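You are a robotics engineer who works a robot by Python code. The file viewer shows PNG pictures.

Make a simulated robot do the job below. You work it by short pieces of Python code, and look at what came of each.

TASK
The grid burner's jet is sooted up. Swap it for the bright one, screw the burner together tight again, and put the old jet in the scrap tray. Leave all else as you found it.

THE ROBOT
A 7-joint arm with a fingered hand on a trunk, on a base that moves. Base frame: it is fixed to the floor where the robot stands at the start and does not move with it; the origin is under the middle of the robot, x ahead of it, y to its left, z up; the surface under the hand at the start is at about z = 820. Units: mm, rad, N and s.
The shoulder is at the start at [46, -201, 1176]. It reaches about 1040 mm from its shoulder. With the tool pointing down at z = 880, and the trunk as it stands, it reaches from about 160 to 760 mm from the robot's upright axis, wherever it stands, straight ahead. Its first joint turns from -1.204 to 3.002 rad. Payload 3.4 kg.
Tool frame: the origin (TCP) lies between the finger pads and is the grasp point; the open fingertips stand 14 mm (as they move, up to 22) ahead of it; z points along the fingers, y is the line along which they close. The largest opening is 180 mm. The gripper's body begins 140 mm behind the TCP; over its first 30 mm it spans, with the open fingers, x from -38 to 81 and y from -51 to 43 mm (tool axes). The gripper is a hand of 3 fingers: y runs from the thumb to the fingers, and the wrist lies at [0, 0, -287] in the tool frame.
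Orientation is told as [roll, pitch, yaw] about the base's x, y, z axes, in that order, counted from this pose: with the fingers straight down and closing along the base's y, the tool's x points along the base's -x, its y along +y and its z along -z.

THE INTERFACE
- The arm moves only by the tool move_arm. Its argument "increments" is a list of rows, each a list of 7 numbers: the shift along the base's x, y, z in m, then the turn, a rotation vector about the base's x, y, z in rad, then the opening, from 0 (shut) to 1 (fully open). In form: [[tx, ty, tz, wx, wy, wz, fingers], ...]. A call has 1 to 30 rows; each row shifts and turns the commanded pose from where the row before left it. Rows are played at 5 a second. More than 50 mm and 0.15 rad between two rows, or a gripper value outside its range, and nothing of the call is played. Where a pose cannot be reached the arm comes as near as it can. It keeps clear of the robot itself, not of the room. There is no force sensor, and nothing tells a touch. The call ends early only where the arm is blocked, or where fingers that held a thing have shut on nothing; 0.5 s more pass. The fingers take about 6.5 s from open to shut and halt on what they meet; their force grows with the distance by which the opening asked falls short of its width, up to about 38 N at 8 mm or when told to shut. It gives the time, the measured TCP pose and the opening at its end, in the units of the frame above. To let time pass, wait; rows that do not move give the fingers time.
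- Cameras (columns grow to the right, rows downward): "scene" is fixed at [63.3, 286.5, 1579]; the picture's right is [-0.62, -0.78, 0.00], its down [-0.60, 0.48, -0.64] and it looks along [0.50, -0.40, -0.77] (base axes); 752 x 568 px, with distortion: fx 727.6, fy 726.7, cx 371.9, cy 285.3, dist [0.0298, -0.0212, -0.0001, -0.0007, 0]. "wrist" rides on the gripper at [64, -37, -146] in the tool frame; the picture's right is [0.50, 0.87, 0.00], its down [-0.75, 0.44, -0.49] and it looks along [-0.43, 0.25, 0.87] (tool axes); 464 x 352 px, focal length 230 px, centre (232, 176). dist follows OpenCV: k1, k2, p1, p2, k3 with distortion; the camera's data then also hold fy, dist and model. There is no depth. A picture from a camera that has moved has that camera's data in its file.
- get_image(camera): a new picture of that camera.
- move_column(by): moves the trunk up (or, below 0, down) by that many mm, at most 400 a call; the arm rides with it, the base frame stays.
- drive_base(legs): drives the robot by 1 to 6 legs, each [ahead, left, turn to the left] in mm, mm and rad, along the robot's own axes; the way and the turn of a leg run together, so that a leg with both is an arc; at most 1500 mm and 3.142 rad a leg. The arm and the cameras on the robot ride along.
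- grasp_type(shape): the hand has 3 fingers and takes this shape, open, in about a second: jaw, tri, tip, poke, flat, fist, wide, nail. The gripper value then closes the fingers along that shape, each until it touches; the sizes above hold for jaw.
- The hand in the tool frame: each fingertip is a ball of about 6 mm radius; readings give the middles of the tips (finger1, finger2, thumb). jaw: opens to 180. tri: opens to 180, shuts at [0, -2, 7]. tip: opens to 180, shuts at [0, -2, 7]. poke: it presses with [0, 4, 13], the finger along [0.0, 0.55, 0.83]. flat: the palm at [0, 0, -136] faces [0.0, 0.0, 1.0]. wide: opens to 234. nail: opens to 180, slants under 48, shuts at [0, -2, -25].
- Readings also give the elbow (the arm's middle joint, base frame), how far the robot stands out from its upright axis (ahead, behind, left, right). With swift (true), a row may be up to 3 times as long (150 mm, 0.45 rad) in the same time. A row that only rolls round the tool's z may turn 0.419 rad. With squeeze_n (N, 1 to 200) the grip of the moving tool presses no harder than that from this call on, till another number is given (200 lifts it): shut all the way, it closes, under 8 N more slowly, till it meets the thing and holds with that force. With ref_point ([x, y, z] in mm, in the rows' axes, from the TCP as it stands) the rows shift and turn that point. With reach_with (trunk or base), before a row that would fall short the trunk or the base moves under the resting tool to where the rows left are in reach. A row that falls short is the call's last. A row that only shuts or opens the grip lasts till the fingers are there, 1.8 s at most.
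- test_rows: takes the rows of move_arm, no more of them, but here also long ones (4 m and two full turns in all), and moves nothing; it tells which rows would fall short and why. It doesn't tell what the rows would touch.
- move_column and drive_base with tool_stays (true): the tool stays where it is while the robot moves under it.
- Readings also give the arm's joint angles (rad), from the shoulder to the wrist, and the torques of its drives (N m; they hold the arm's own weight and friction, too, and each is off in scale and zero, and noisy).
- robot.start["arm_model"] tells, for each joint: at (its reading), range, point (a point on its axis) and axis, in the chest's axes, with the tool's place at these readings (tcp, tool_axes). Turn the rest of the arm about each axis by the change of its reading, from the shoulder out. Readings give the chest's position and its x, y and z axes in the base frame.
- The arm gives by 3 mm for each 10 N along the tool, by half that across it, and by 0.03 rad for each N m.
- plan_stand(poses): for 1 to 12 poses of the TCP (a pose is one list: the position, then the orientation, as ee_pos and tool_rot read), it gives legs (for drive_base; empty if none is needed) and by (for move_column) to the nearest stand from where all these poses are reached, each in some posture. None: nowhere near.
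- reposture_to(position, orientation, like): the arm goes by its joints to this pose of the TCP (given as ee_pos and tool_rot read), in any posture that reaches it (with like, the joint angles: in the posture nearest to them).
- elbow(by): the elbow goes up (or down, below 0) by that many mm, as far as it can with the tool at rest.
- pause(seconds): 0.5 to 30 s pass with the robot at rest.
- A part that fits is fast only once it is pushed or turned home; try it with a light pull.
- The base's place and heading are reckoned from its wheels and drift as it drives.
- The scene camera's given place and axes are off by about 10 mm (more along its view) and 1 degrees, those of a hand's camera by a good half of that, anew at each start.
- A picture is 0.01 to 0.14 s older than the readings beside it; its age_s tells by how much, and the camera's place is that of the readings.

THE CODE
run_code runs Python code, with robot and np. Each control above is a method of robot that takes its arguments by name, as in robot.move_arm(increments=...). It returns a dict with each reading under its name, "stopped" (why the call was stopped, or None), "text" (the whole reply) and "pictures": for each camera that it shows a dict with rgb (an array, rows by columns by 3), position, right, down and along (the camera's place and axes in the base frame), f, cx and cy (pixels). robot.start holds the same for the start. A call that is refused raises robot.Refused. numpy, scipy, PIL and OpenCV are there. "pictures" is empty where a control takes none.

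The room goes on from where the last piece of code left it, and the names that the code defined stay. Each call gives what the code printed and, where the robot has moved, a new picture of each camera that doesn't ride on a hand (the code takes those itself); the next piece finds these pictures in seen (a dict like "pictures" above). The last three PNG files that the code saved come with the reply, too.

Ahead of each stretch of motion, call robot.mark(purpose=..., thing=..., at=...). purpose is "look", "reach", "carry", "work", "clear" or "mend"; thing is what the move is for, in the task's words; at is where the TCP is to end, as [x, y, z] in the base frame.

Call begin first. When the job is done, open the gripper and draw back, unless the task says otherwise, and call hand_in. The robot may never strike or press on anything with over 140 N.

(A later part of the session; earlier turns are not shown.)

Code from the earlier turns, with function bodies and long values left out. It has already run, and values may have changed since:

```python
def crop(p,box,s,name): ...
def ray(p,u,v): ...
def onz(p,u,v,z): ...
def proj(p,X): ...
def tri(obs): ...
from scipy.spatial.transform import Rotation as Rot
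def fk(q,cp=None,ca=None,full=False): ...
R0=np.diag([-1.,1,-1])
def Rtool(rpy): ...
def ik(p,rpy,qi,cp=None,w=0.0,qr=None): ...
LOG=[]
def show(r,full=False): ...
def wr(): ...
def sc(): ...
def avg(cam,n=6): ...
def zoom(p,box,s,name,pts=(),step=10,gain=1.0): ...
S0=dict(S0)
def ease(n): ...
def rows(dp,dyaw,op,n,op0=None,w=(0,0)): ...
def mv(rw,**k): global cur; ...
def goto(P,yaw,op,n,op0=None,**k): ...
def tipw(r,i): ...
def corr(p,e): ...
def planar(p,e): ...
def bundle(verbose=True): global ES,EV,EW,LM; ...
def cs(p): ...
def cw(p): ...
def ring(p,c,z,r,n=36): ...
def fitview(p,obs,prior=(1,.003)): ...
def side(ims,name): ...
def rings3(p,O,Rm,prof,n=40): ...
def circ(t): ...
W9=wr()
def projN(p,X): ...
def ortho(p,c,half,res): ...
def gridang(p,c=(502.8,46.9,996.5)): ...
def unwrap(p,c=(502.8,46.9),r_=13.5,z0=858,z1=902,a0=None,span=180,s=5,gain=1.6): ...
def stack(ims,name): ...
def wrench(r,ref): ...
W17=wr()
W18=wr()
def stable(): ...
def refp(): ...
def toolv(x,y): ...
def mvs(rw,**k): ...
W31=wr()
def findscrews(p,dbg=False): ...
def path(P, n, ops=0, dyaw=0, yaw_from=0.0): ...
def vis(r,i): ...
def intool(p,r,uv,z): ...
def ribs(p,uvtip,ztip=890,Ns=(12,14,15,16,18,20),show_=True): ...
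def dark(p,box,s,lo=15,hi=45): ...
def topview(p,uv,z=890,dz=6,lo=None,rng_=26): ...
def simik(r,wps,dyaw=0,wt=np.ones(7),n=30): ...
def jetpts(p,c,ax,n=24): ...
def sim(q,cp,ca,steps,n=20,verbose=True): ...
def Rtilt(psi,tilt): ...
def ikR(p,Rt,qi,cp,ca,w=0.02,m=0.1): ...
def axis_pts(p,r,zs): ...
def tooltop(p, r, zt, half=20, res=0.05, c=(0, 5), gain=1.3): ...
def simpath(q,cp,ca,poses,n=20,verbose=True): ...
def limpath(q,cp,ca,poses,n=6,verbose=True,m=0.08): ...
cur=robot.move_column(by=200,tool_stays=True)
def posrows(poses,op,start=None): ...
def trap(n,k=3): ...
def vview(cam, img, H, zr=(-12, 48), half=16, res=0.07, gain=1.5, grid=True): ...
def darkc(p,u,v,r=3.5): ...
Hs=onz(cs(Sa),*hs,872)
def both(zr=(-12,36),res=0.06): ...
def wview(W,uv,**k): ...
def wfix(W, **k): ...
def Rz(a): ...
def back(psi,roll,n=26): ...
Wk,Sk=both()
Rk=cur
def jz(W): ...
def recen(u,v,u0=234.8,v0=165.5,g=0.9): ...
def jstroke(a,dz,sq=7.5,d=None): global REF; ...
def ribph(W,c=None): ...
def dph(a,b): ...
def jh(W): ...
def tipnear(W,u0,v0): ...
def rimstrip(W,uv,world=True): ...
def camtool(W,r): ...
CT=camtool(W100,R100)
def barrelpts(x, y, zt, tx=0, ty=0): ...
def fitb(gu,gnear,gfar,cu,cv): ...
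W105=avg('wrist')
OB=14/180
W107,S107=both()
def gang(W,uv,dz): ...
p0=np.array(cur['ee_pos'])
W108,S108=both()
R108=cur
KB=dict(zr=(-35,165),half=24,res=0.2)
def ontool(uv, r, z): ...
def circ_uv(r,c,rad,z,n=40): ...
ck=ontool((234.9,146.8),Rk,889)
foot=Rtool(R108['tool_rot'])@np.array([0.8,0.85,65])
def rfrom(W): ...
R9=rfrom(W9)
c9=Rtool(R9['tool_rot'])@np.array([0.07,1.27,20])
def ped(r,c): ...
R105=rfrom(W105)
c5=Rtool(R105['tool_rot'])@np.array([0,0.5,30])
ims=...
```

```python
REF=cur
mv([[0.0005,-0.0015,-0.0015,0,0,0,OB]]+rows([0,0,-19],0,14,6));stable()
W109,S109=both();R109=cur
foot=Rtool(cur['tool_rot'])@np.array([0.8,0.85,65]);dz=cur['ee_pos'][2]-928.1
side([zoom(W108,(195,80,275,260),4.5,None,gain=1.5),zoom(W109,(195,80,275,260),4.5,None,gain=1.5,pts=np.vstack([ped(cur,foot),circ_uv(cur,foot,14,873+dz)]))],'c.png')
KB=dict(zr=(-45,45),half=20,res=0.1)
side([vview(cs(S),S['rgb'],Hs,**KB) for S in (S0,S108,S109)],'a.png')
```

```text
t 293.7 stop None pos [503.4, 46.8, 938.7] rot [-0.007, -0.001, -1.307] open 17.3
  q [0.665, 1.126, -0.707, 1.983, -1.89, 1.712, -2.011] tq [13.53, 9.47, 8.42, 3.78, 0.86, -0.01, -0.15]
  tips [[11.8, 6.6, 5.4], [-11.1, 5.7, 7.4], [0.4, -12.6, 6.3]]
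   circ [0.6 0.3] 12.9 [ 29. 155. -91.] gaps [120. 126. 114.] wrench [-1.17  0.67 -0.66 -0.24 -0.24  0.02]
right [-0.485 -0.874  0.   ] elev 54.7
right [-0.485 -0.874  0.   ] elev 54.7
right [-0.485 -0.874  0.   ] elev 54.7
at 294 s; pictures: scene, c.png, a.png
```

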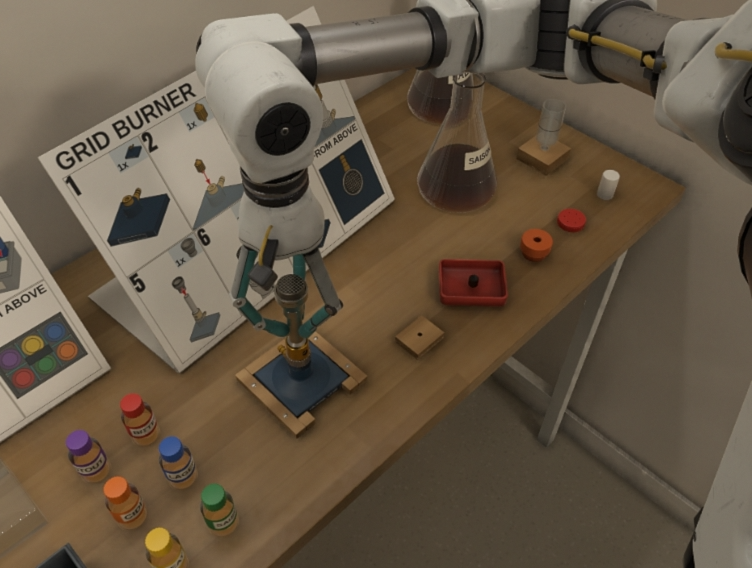

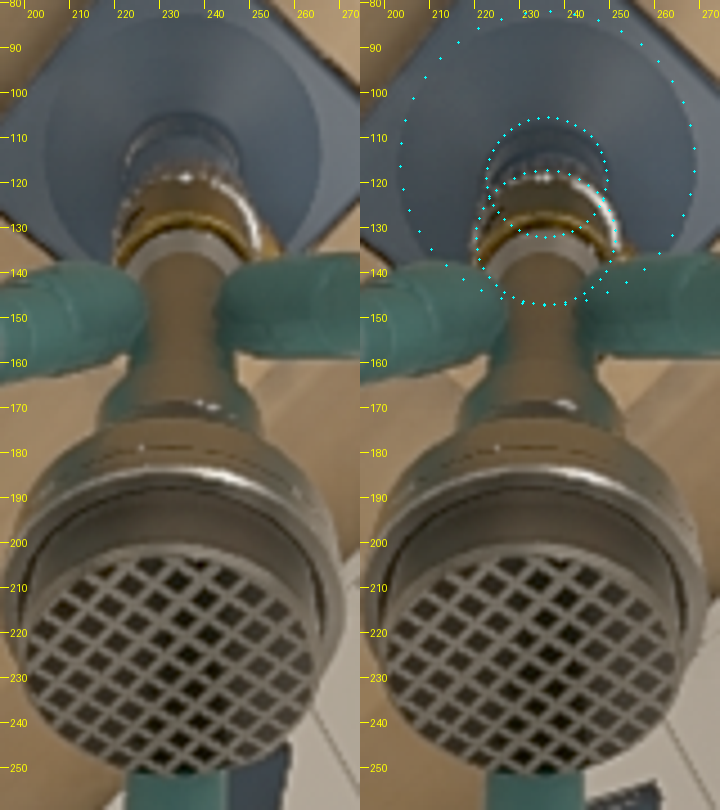

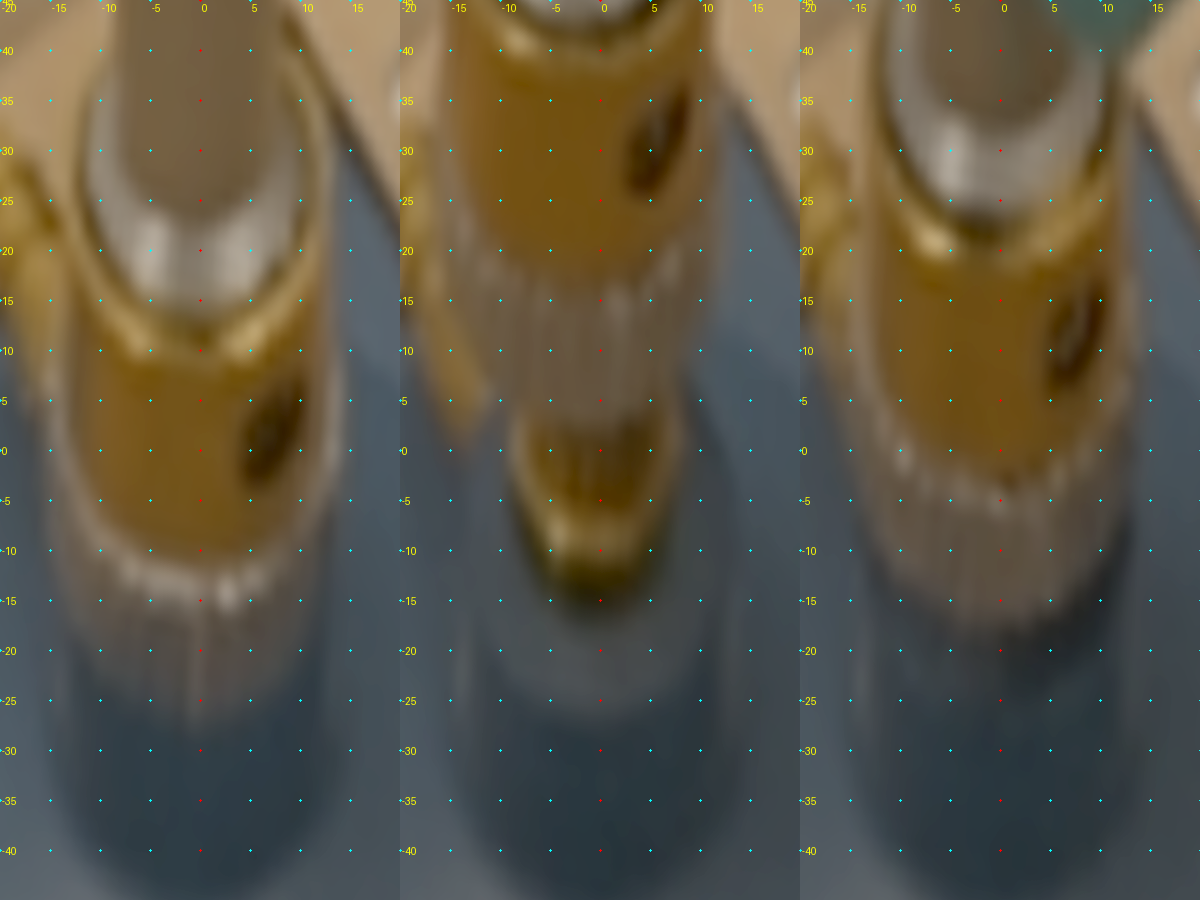

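```python
REF=cur
mv(rows([0,0,-7.2],0,14,5));stable()
W110,S110=both();R110=cur
side([zoom(W,(195,80,275,260),4.5,None,gain=1.5) for W in (W109,W110)],'c.png')
side([vview(cs(S),S['rgb'],Hs,**KB) for S in (S0,S109,S110)],'a.png')
```

```text
t 295.0 stop None pos [502.6, 49.1, 932.8] rot [-0.007, 0.001, -1.307] open 15.5
  q [0.656, 1.126, -0.71, 1.979, -1.899, 1.7, -2.014] tq [12.36, 10.49, 7.56, 3.29, 0.54, -0.05, -0.14]
  tips [[11.0, 7.2, 7.1], [-11.1, 7.5, 6.7], [1.0, -11.7, 7.3]]
   circ [-0.1  1. ] 12.7 [ 29. 149. -85.] gaps [114. 120. 126.] wrench [ 0.81 -1.76 -2.82  0.45  0.06 -0.01]
right [-0.485 -0.874  0.   ] elev 54.7
right [-0.485 -0.874  0.   ] elev 54.7
right [-0.485 -0.874  0.   ] elev 54.7
at 295 s; pictures: scene, c.png, a.png
```

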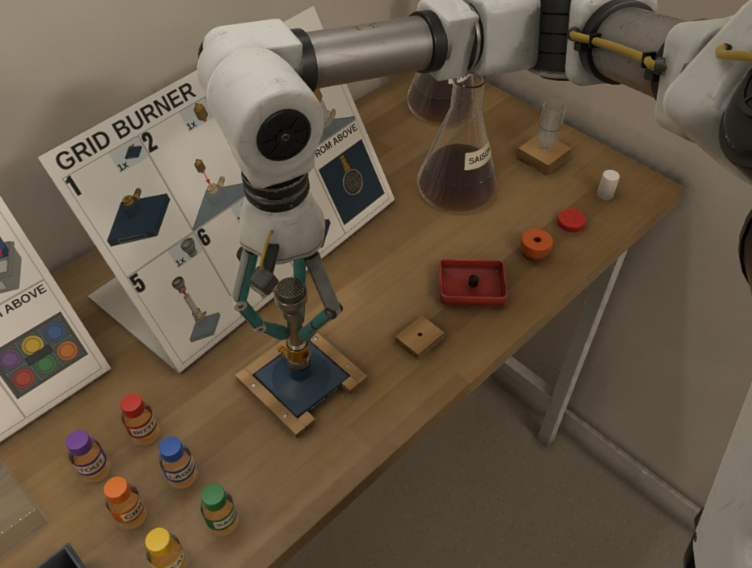

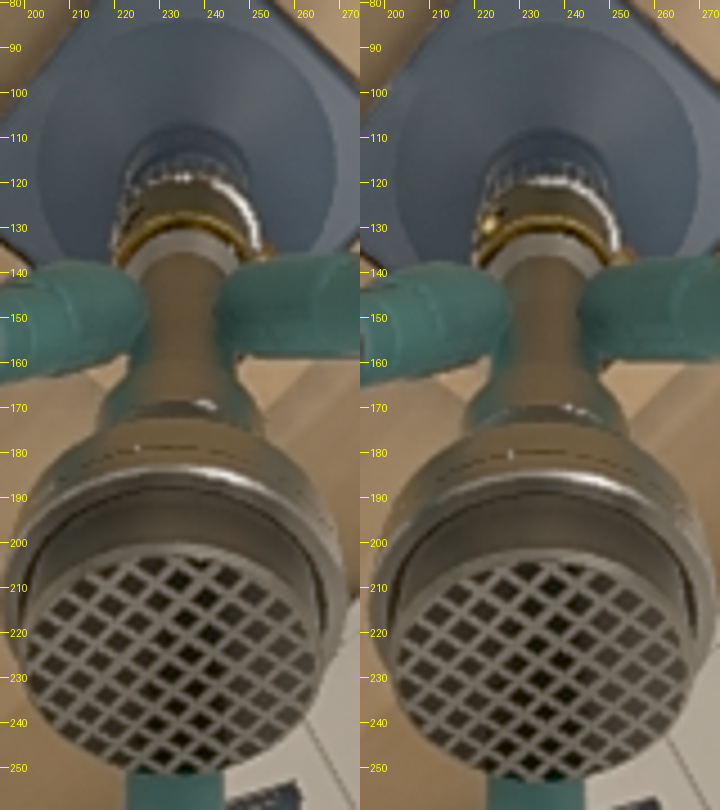

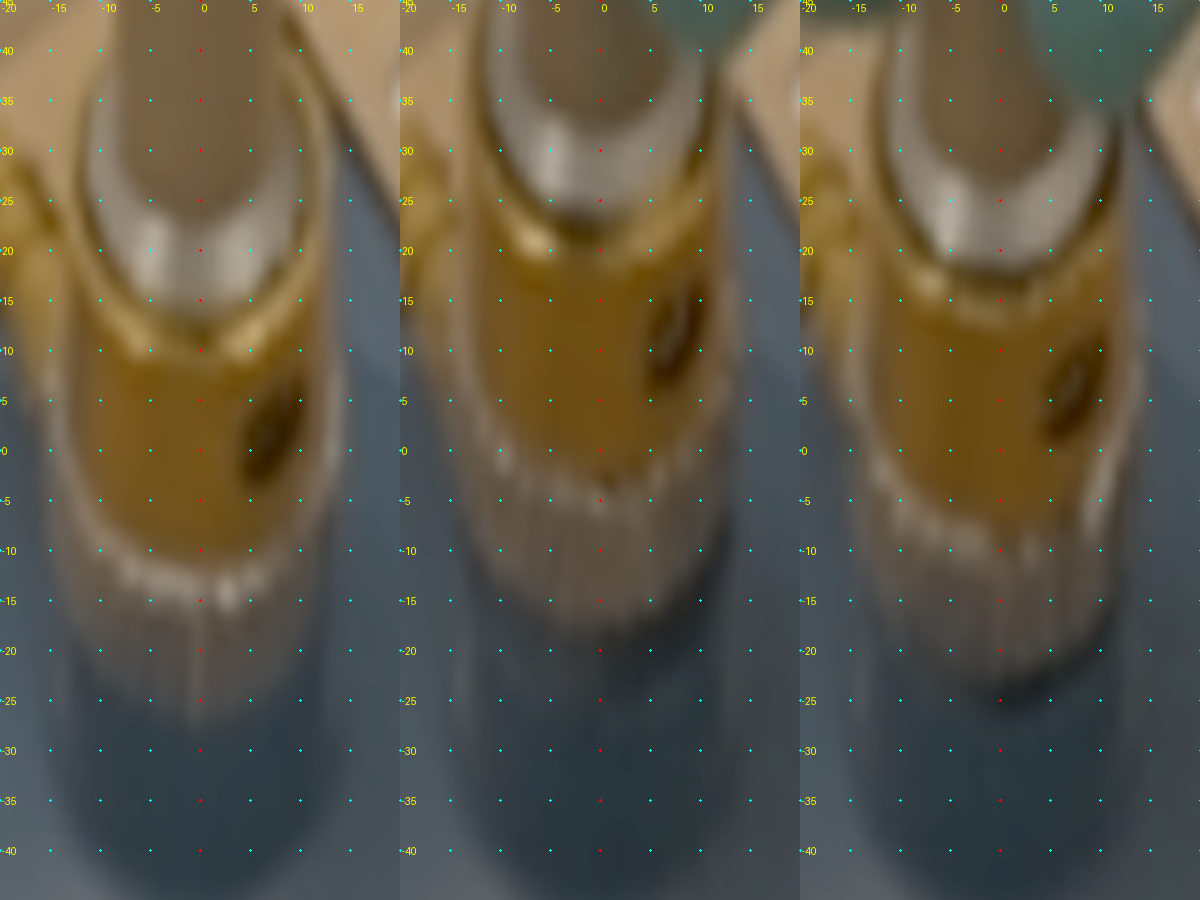

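```python
robot.mark(purpose='work',thing='burner barrel (screw it on)',at=[503,47.5,929])
G0=gang(W110,(235.3,226.5),75)[0];print(G0);BT=0;REF=cur
mvs(rows([0,0,-0.6],-1.9,14,8),ref_point=toolv(0.5,0.7));BT+=1.9;ok=stable()
W111=avg('wrist');g=gang(W111,(235.3,226.5),75)[0];print(g,(G0-np.degrees(BT))%90)
if ok and abs((g-G0+np.degrees(BT)+45)%90-45)<15:
    mvs(rows([0,0,-0.6],-3.05,14,11),ref_point=toolv(0.5,0.7));BT+=3.05;ok=stable();print(cur['elbow'])
W112,S112=both();print(gang(W112,(235.3,226.5),75)[0],(G0-np.degrees(BT))%90)
side([zoom(W,(195,80,275,260),4.5,None,gain=1.5) for W in (W110,W111,W112)],'c.png')
KC=dict(zr=(-45,160),half=22,res=0.2)
side([vview(cs(S),S['rgb'],Hs,**KC) for S in (S0,S110,S112)],'a.png')
```

```text
6.8
t 297.2 stop None pos [505.4, 47.5, 931.9] rot [-0.004, -0.004, 3.076] open 17.1
  q [0.546, 1.066, -0.559, 1.984, -1.955, 1.772, -0.145] tq [13.06, 9.42, 6.94, 3.8, 1.13, -0.21, -0.15]
  tips [[11.0, 7.2, 7.1], [-10.5, 5.9, 7.7], [-0.3, -13.4, 6.0]]
   circ [ 0.7 -0.5] 12.9 [ 37. 150. -94.] gaps [131. 113. 116.] wrench [-1.71  1.51  0.47 -0.15  0.04  0.01]
8.6 77.9380189251436
8.6 77.9380189251436
right [-0.485 -0.874  0.   ] elev 54.7
right [-0.485 -0.874  0.   ] elev 54.7
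right [-0.485 -0.874  0.   ] elev 54.7
at 297 s; pictures: scene, c.png, a.png
```

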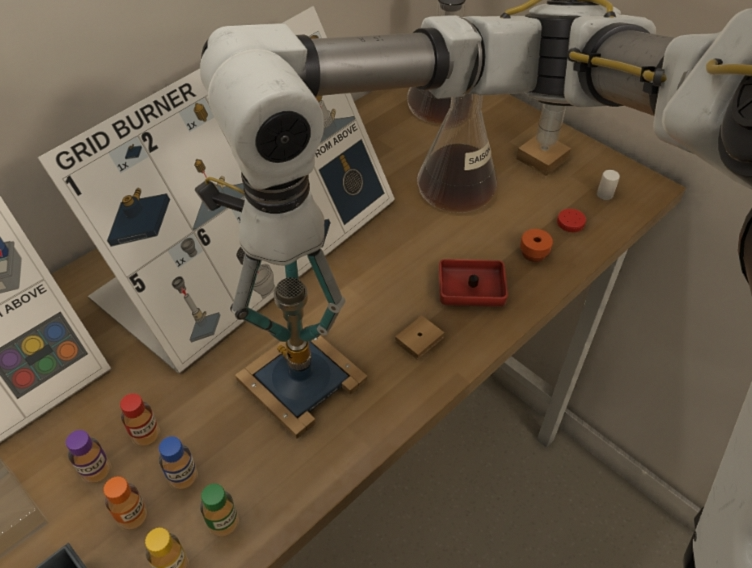

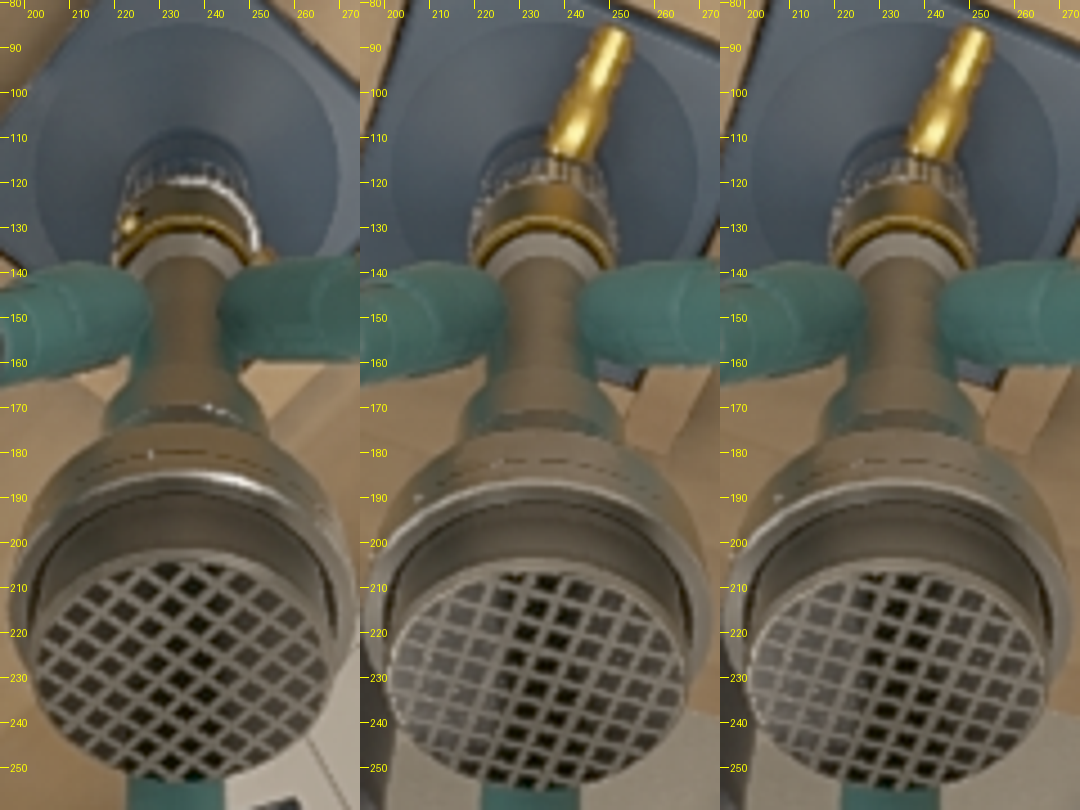

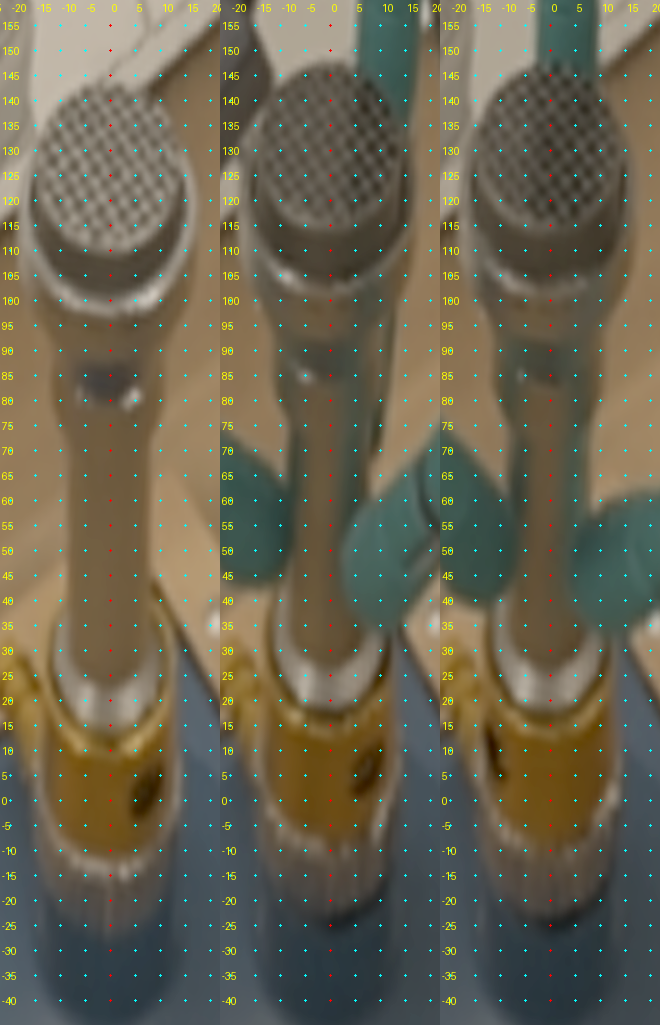

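```python
BT=np.radians(88.2)
def gupd(W,a,uv=(235.3,227.5),dz=75):
    global BT
    g=gang(W,uv,dz)[0];lag=(g-G0+np.degrees(BT+a)+20)%90-20;BT+=a-np.radians(lag);print('grid',g,'lag',round(lag,1),'turned',round(np.degrees(BT)));return lag
mv([[0,0,0,0,0,0,0]],squeeze_n=7.9)
if stable():
    mvs(rows([0,0,-0.6],-3.05,0,11),ref_point=toolv(0.3,0.5));stable();print(cur['elbow'])
    W112,S112=both();gupd(W112,3.05)
side([zoom(W,(195,80,275,260),4.5,None,gain=1.5) for W in (W111,W112)],'c.png')
side([vview(cs(S),S['rgb'],Hs,**KC) for S in (S0,S110,S112)],'a.png')
```

```text
t 297.6 stop None pos [505.4, 47.7, 931.8] rot [-0.002, -0.005, 3.076] open 17.1
  q [0.548, 1.066, -0.559, 1.983, -1.955, 1.772, -0.143] tq [13.57, 9.09, 7.39, 4.13, 1.03, -0.36, -0.2]
  tips [[11.4, 6.6, 5.9], [-10.5, 5.9, 7.7], [-0.2, -12.0, 5.9]]
   circ [0.6 0.4] 12.4 [ 30. 154. -94.] gaps [124. 124. 112.] wrench [-1.68  2.4   1.26 -0.27 -0.12  0.06]
t 300.4 stop None pos [502.7, 48.1, 930.6] rot [-0.004, -0.004, 0.026] open 16.4
  q [0.475, 1.004, -0.447, 1.99, -2.016, 1.848, 2.878] tq [13.04, 10.12, 6.78, 4.21, 0.87, 0.18, -0.1]
  tips [[10.4, 6.4, 6.4], [-10.5, 5.9, 7.7], [-0.2, -12.0, 5.9]]
   circ [0.1 0.1] 12.1 [ 32. 151. -91.] gaps [123. 119. 118.] wrench [-2.38  0.29  1.05 -0.23 -0.34 -0.04]
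[452.4, -293.5, 1140.0]
grid 17.2 lag 3.4 turned 260
right [-0.485 -0.874  0.   ] elev 54.7
right [-0.485 -0.874  0.   ] elev 54.7
right [-0.485 -0.874  0.   ] elev 54.7
at 300 s; pictures: scene, c.png, a.png
```

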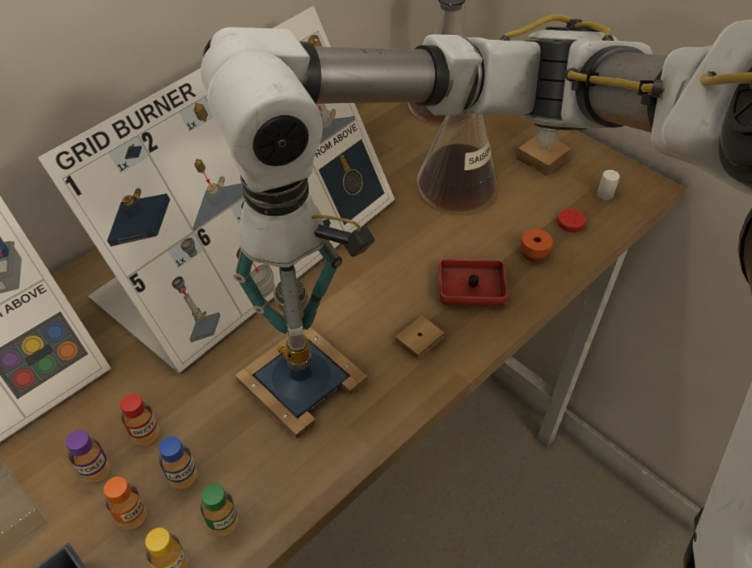

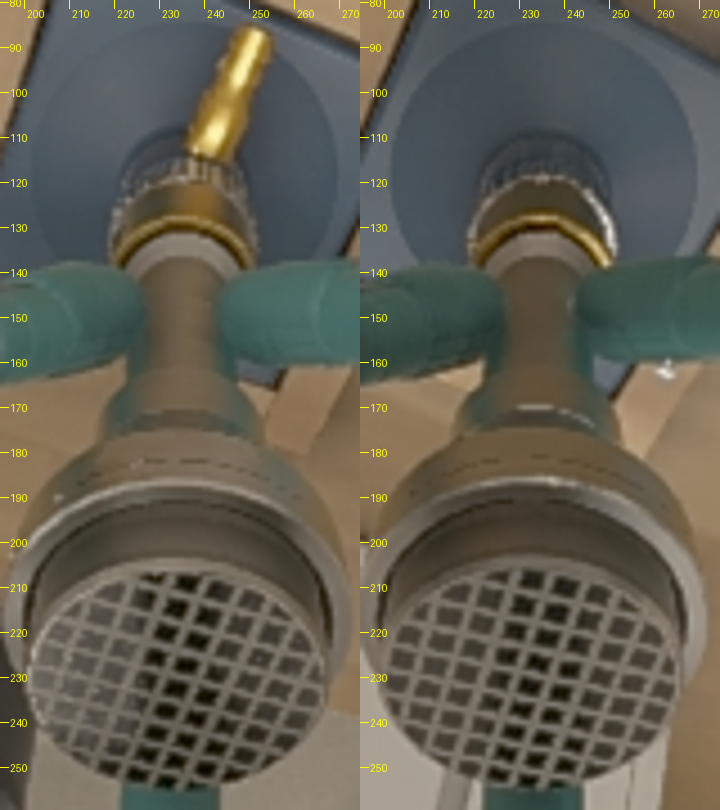

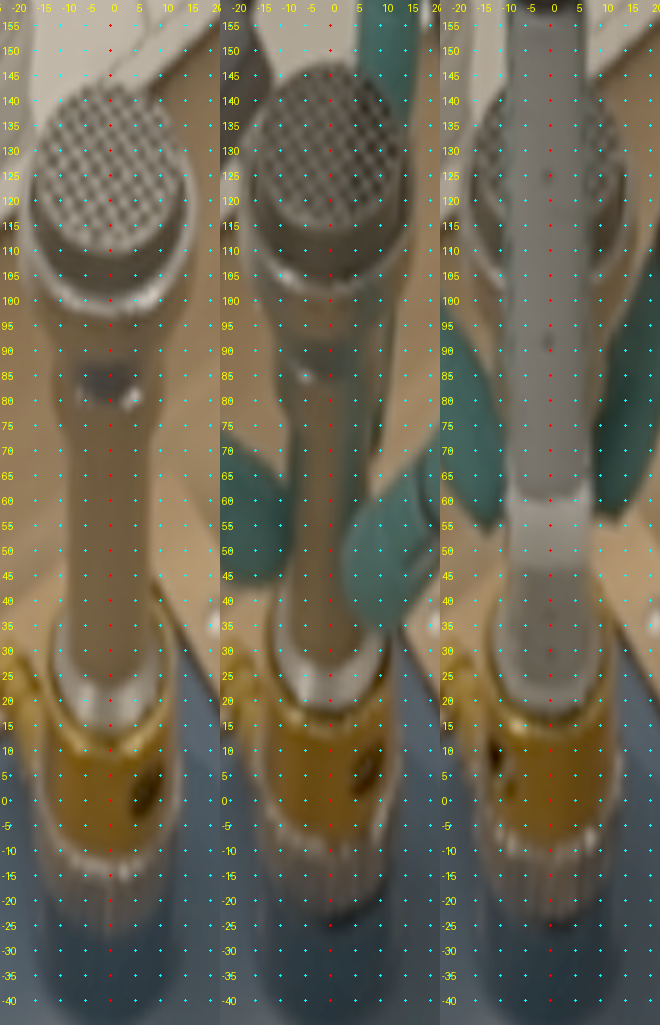

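```python
mv([[0,0,0,0,0,0,29/180]]+rows([0,0,-10],0.4,29,4)+rows([0,0,0],5.25,29,16));print(cur['elbow'])
W113=avg('wrist');R113=cur
side([zoom(W,(185,100,285,290),4.5,None,pts=barrelpts(0,0.5,-80)) for W in (W9,W31,W113)],'c.png')
```

```text
t 306.1 stop None pos [502.9, 47.6, 919.7] rot [-0.003, 0.003, -0.605] open 28.1
  q [0.815, 1.176, -0.951, 1.965, -1.861, 1.585, -2.688] tq [12.93, 8.15, 7.98, 3.4, 0.72, 0.03, -0.14]
  tips [[18.2, 9.7, 8.8], [-17.8, 9.4, 7.1], [0.2, -20.3, 6.2]]
[482.8, -302.4, 1217.9]
at 306 s; pictures: scene, c.png
```

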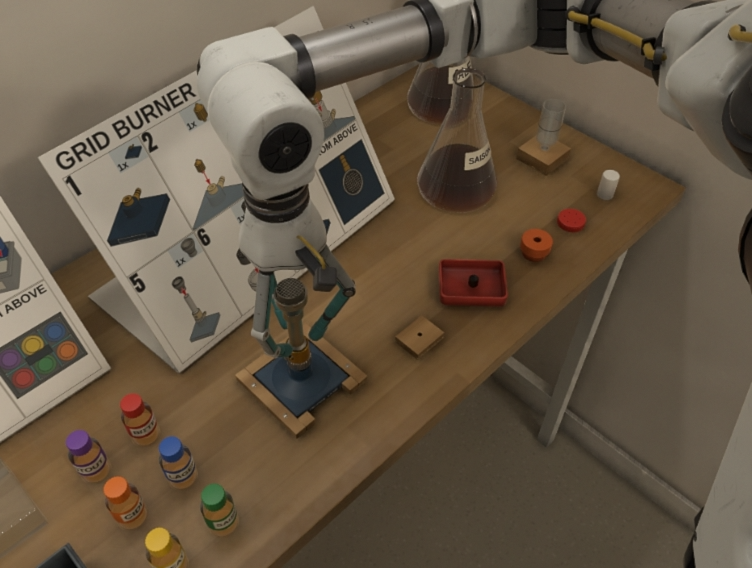

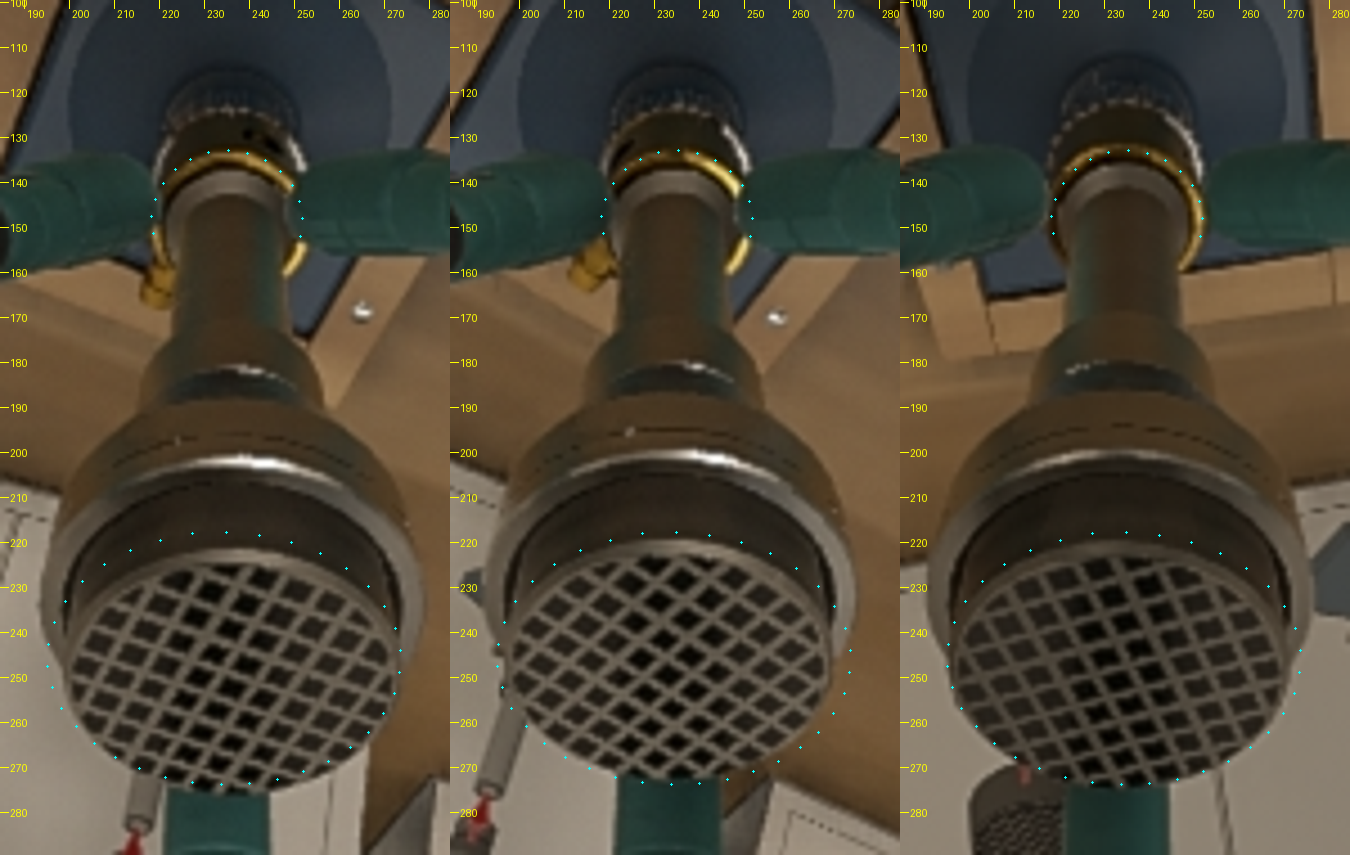

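```python
def bstroke(a=5.65):
    global REF
    REF=cur
    mv([[0,0,0,0,0,0,0]],squeeze_n=7.9);A=avg('wrist')
    if not stable(): return A,A,False
    mvs(rows([0,0,-0.6],-a/2,0,10),ref_point=toolv(0.2,0.2))
    if not stable(): 
        B=avg('wrist');gupd(B,a/2,(234,246),65);return A,B,False
    mvs(rows([0,0,-0.6],-a/2,0,10),ref_point=toolv(0.2,0.2));ok=stable();print(cur['elbow'])
    B=avg('wrist');gupd(B,a,(234,246),65);return A,B,ok
A,W114,ok=bstroke();S114=avg('scene')
side([zoom(W,(185,100,285,290),4.5,None,pts=barrelpts(0,0.5,-80)) for W in (A,W114)],'c.png')
side([vview(cs(S),S['rgb'],Hs,**KB) for S in (S0,S112,S114)],'a.png')
```

```text
t 307.5 stop None pos [502.4, 47.5, 919.4] rot [-0.003, 0.003, -0.607] open 12.5
  q [0.815, 1.176, -0.951, 1.965, -1.861, 1.585, -2.686] tq [13.84, 9.35, 8.7, 2.87, 0.69, -0.1, -0.21]
  tips [[10.9, 5.3, 8.5], [-10.4, 7.4, 6.9], [0.0, -11.9, 7.8]]
   circ [-0.3  0.4] 12.3 [ 24. 145. -88.] gaps [112. 121. 127.] wrench [ 1.85 -1.21  1.65  0.4   0.34  0.07]
t 310.1 stop None pos [503.4, 48.3, 919.6] rot [-0.008, -0.005, 2.849] open 11.7
  q [0.656, 1.136, -0.75, 1.972, -1.909, 1.648, 0.112] tq [12.26, 9.07, 7.5, 3.99, 1.12, 0.2, -0.15]
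  tips [[10.9, 5.3, 8.5], [-10.4, 7.4, 6.9], [0.0, -11.9, 7.8]]
   circ [-0.3  0.4] 12.3 [ 24. 145. -88.] gaps [112. 121. 127.] wrench [-1.38 -2.42  0.42  0.52 -0.03  0.01]
t 312.6 stop None pos [501.5, 46.6, 917.1] rot [0.001, 0.001, 0.023] open 13.6
  q [0.464, 1.018, -0.475, 1.979, -2.016, 1.799, 2.876] tq [12.44, 10.58, 7.68, 4.22, 0.63, 0.01, -0.14]
  tips [[10.8, 5.4, 6.4], [-11.0, 6.5, 7.3], [0.0, -11.9, 7.8]]
   circ [-0.4  0.4] 12.3 [ 24. 150. -88.] gaps [112. 126. 122.] wrench [-0.62 -3.91  0.4   0.95 -0.37  0.01]
[451.4, -298.3, 1139.0]
grid 53.6 lag 0.1 turned 583
right [-0.485 -0.874  0.   ] elev 54.7
right [-0.485 -0.874  0.   ] elev 54.7
right [-0.485 -0.874  0.   ] elev 54.7
at 313 s; pictures: scene, c.png, a.png
```

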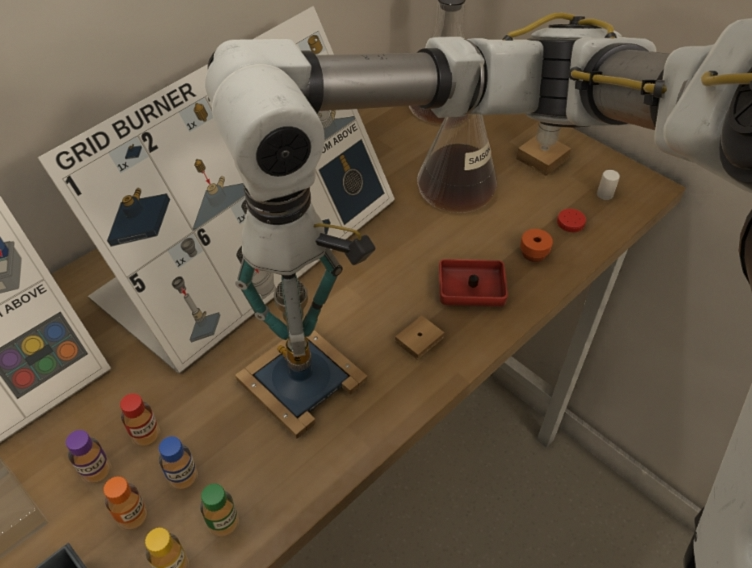

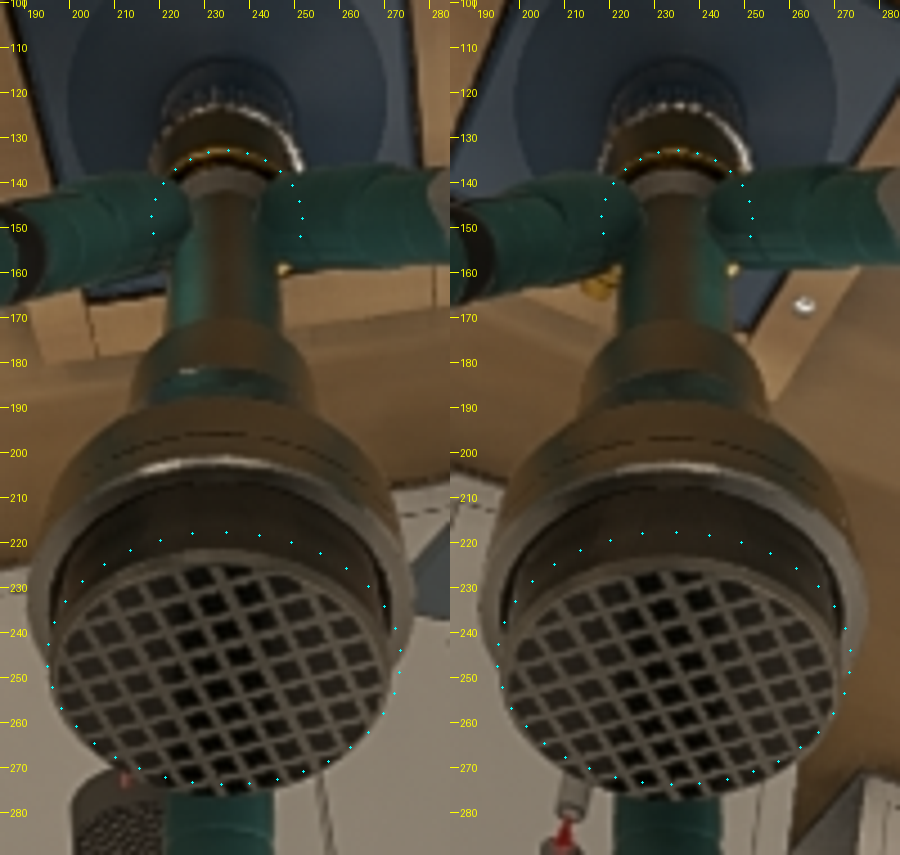

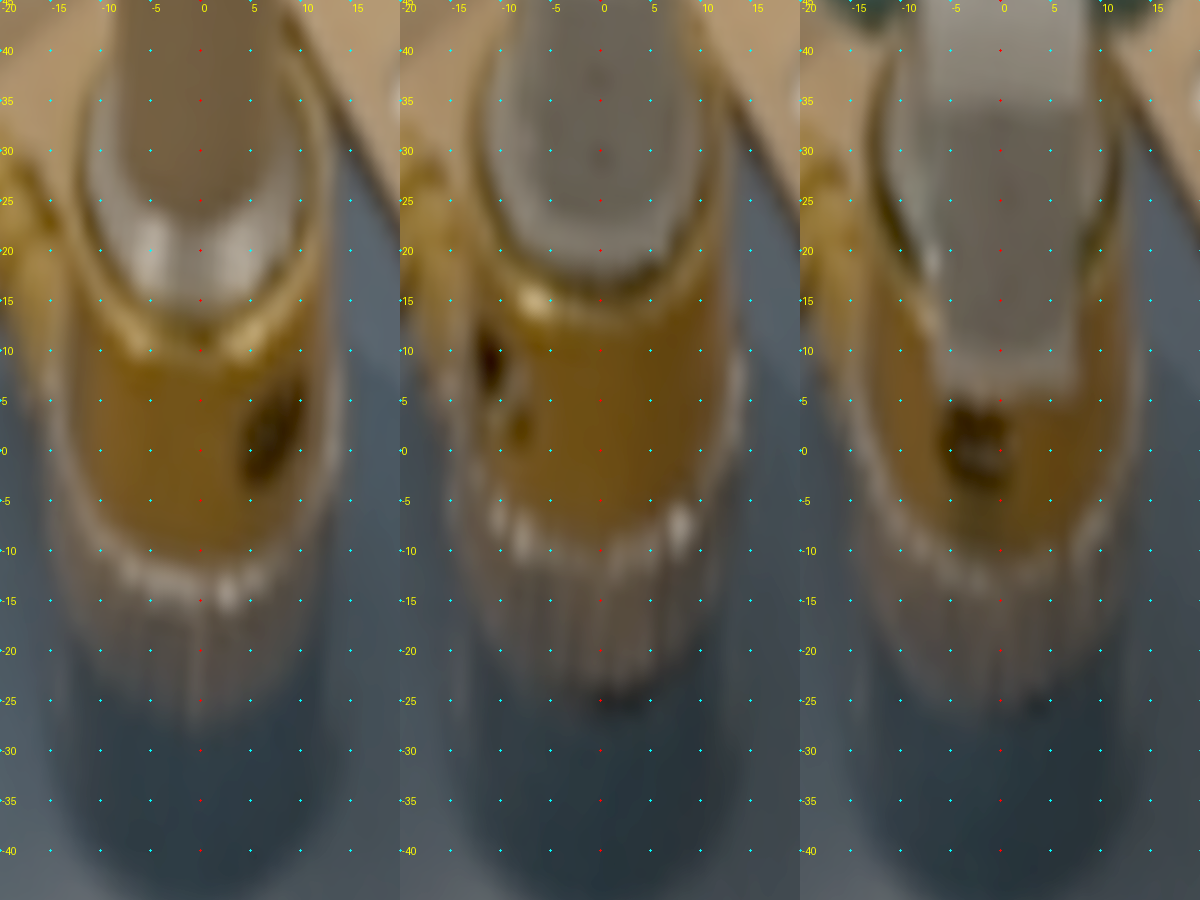

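```python
mvs([[0,0,0,0,0,0,29/180]]+rows([0,0,0],5.65,29,17),ref_point=toolv(0.2,0.2));print(cur['elbow'])
W115=avg('wrist');R115=cur
side([zoom(W,(185,100,285,290),4.5,None,pts=barrelpts(0,0.5,-81)) for W in (W113,W115)],'c.png')
```

```text
t 317.6 stop None pos [501.8, 46.5, 917.4] rot [-0.002, 0.0, -0.605] open 28.2
  q [0.824, 1.178, -0.965, 1.965, -1.862, 1.58, -2.684] tq [13.58, 9.24, 8.17, 3.31, 0.85, -0.07, -0.26]
  tips [[18.5, 10.4, 8.4], [-17.5, 9.6, 6.8], [-0.3, -21.0, 6.7]]
[478.9, -305.0, 1217.7]
at 318 s; pictures: scene, c.png
```

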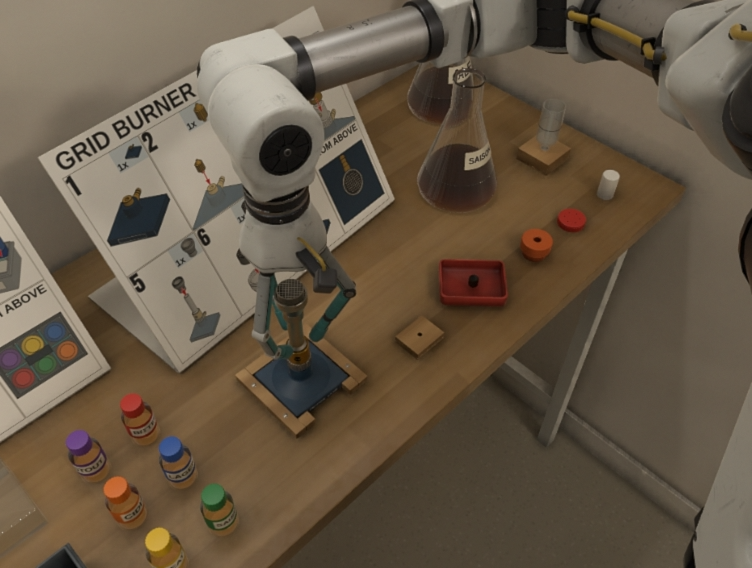

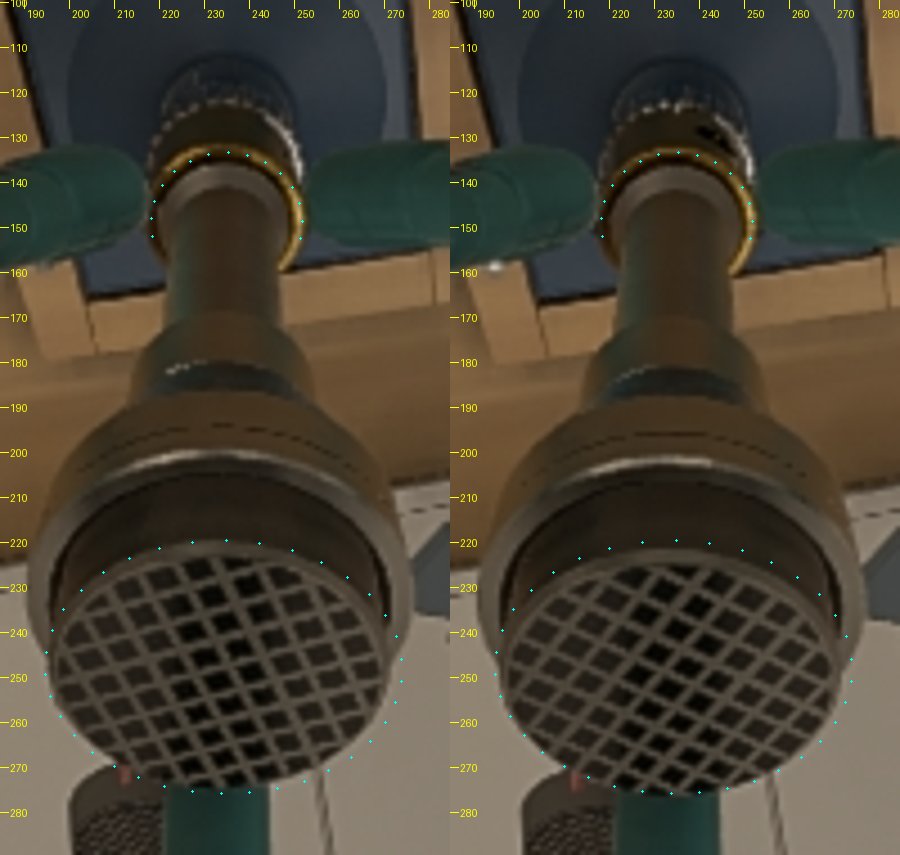

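```python
REF=cur
mv([[0,0,0,0,0,0,0]],squeeze_n=7.9);A=avg('wrist')
if stable():
    mvs(rows([0,0,-1.1],-5.65,0,18),ref_point=toolv(0.2,0.2));stable()
    W116,S116=both();gupd(W116,5.65,(234,247),65)
    side([zoom(W,(165,100,305,352),3,None) for W in (W116,W17,W18)],'c.png')
    side([vview(cs(S),S['rgb'],Hs,**KB) for S in (S0,S114,S116)],'a.png')
print(rfrom(W17),rfrom(W18))
for i,r in enumerate(LOG[12:33]): print(i+12,r['time'],r['ee_pos'],r['tool_rot'][2],r['opening'],r['joint torques'][6],r['fingertips'],circ(r['fingertips'])[:2])
```

```text
t 319.1 stop None pos [501.6, 46.5, 917.2] rot [-0.002, 0.0, -0.606] open 15.1
  q [0.824, 1.178, -0.965, 1.965, -1.862, 1.58, -2.681] tq [13.35, 8.85, 8.6, 3.07, 0.86, -0.04, -0.19]
  tips [[10.8, 6.0, 6.8], [-11.4, 7.4, 6.6], [-0.3, -12.2, 7.3]]
   circ [-0.7  0.5] 12.7 [ 25. 147. -88.] gaps [113. 122. 125.] wrench [ 0.21  0.77  0.23 -0.22  0.06 -0.07]
t 323.3 stop None pos [504.3, 48.1, 916.8] rot [-0.002, -0.001, 0.026] open 14.2
  q [0.475, 1.025, -0.492, 1.977, -2.014, 1.792, 2.882] tq [12.16, 10.9, 7.74, 4.2, 0.5, 0.26, -0.13]
  tips [[10.8, 6.0, 6.8], [-10.7, 5.8, 7.3], [-0.3, -13.0, 7.3]]
   circ [ 0.1 -0.5] 12.5 [ 31. 150. -92.] gaps [123. 119. 118.] wrench [-1.52 -3.4  -0.61  0.51 -0.67 -0.12]
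grid 15.4 lag 15.5 turned 891
right [-0.485 -0.874  0.   ] elev 54.7
right [-0.485 -0.874  0.   ] elev 54.7
right [-0.485 -0.874  0.   ] elev 54.7
{'ee_pos': array([502.43202645,  49.18050326, 874.19207344]), 'tool_rot': array([-0.00413434,  0.00383127,  0.0349253 ])} {'ee_pos': array([502.71096514,  48.68595654, 873.74854664]), 'tool_rot': array([-0.00505056,  0.00421502,  0.03404288])}
12 30.5 [503.1, 47.1, 916.6] 0.0 23.3 -0.21 [[15.1, 8.1, 7.7], [-15.7, 8.8, 6.6], [-0.2, -17.7, 6.9]] (array([-0.5, -0.1]), 17.6)
13 31.8 [503.0, 47.1, 916.5] 0.0 12.7 -0.19 [[11.1, 5.8, 7.2], [-12.8, 5.0, 5.8], [0.4, -12.0, 7.1]] (array([-0.7,  0.8]), 12.8)
14 33.1 [502.9, 47.2, 916.3] 0.45 11.6 -0.32 [[8.4, 8.1, 7.2], [-11.7, 3.9, 6.9], [0.4, -12.0, 7.1]] (array([-0.4, -0. ]), 12.0)
15 36.0 [502.3, 48.4, 876.7] 0.03 37.2 -0.16 [[22.2, 13.2, 8.1], [-22.5, 12.6, 7.6], [-0.5, -24.6, 7.5]] (array([0. , 0.8]), 25.4)
16 37.6 [501.6, 45.7, 875.9] 0.03 25.8 -0.22 [[15.8, 8.7, 6.4], [-16.5, 8.3, 7.0], [0.5, -15.2, 5.7]] (array([-0.3,  2.1]), 17.4)
17 39.0 [503.6, 46.6, 875.7] 0.473 24.5 -0.48 [[14.8, 10.5, 7.0], [-18.7, 3.4, 6.6], [-0.7, -15.4, 6.1]] (array([-1. ,  2.4]), 17.8)
18 39.9 [504.1, 46.5, 875.3] 0.471 24.7 -0.47 [[15.7, 8.3, 6.4], [-18.4, 5.1, 5.9], [-0.7, -15.4, 6.1]] (array([-0.9,  2.3]), 17.7)
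19 41.1 [509.9, 44.7, 875.5] 0.694 18.5 -0.2 [[7.1, -10.9, 0.5], [-12.0, 0.9, 4.3], [-0.3, -7.8, 4.6]] (array([21.4, 33.6]), 46.7)
20 42.7 [503.0, 46.4, 875.8] 0.697 39.4 -0.24 [[23.0, 14.1, 6.8], [-23.3, 13.9, 6.6], [-0.2, -25.7, 8.3]] (array([-0.1,  0.9]), 26.6)
21 43.6 [503.3, 46.3, 875.8] 0.697 178.0 -0.18 [[82.8, 47.1, 6.8], [-83.2, 48.3, 8.5], [0.7, -95.7, 7.2]] (array([-0.5,  0. ]), 95.7)
22 48.4 [501.8, 48.7, 874.8] 0.036 38.4 -0.16 [[22.5, 13.3, 7.3], [-21.7, 13.2, 6.6], [0.4, -24.8, 6.9]] (array([0.4, 0.6]), 25.4)
23 50.0 [502.1, 48.2, 874.3] 0.035 24.9 -0.19 [[15.2, 8.7, 6.5], [-15.9, 9.2, 7.3], [-0.3, -17.8, 7.9]] (array([-0.5,  0.1]), 17.9)
24 50.8 [502.5, 48.2, 874.0] 0.035 24.6 -0.23 [[15.2, 8.7, 6.5], [-15.9, 9.2, 7.3], [-0.8, -18.1, 7.4]] (array([-0.5, -0.1]), 18.0)
25 52.1 [503.4, 47.2, 873.6] 0.327 24.7 -0.41 [[12.6, 11.5, 6.7], [-17.1, 4.6, 7.5], [-0.1, -18.1, 7.6]] (array([-0.3, -0.5]), 17.6)
26 53.1 [501.8, 48.8, 875.4] 0.505 25.2 -0.49 [[14.8, 7.2, 6.1], [-16.4, 7.9, 7.4], [0.7, -17.5, 7.1]] (array([-1. , -0.2]), 17.4)
27 53.7 [501.9, 48.6, 875.3] 0.506 25.2 -0.43 [[14.4, 6.9, 5.5], [-16.4, 7.9, 7.4], [0.7, -17.5, 7.1]] (array([-1.3, -0.4]), 17.3)
28 54.7 [502.0, 48.4, 875.3] 0.702 25.5 -0.37 [[15.0, 7.1, 5.1], [-14.9, 7.5, 7.1], [0.7, -17.5, 7.1]] (array([-0.1, -0.6]), 16.9)
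29 56.3 [502.1, 47.9, 876.0] 1.507 25.1 -0.25 [[15.0, 7.1, 5.1], [-14.9, 7.5, 7.1], [-0.2, -18.3, 7.9]] (array([-0.1, -1.1]), 17.2)
30 60.4 [503.9, 47.6, 877.0] -0.472 25.1 -0.26 [[15.0, 8.9, 7.1], [-16.6, 8.4, 7.4], [-0.2, -18.3, 7.9]] (array([-0.7, -0.2]), 18.1)
31 65.6 [503.1, 49.4, 918.9] 0.212 23.7 -0.19 [[16.3, 8.6, 7.7], [-15.3, 9.2, 7.5], [-0.2, -18.3, 7.9]] (array([ 0.3, -0.1]), 18.2)
32 66.9 [501.3, 46.6, 918.9] 0.214 12.0 -0.15 [[9.1, 5.0, 7.4], [-11.7, 7.5, 7.3], [-0.1, -11.7, 7.2]] (array([-2. ,  0.2]), 12.1)
at 323 s; pictures: scene, c.png, a.png
```

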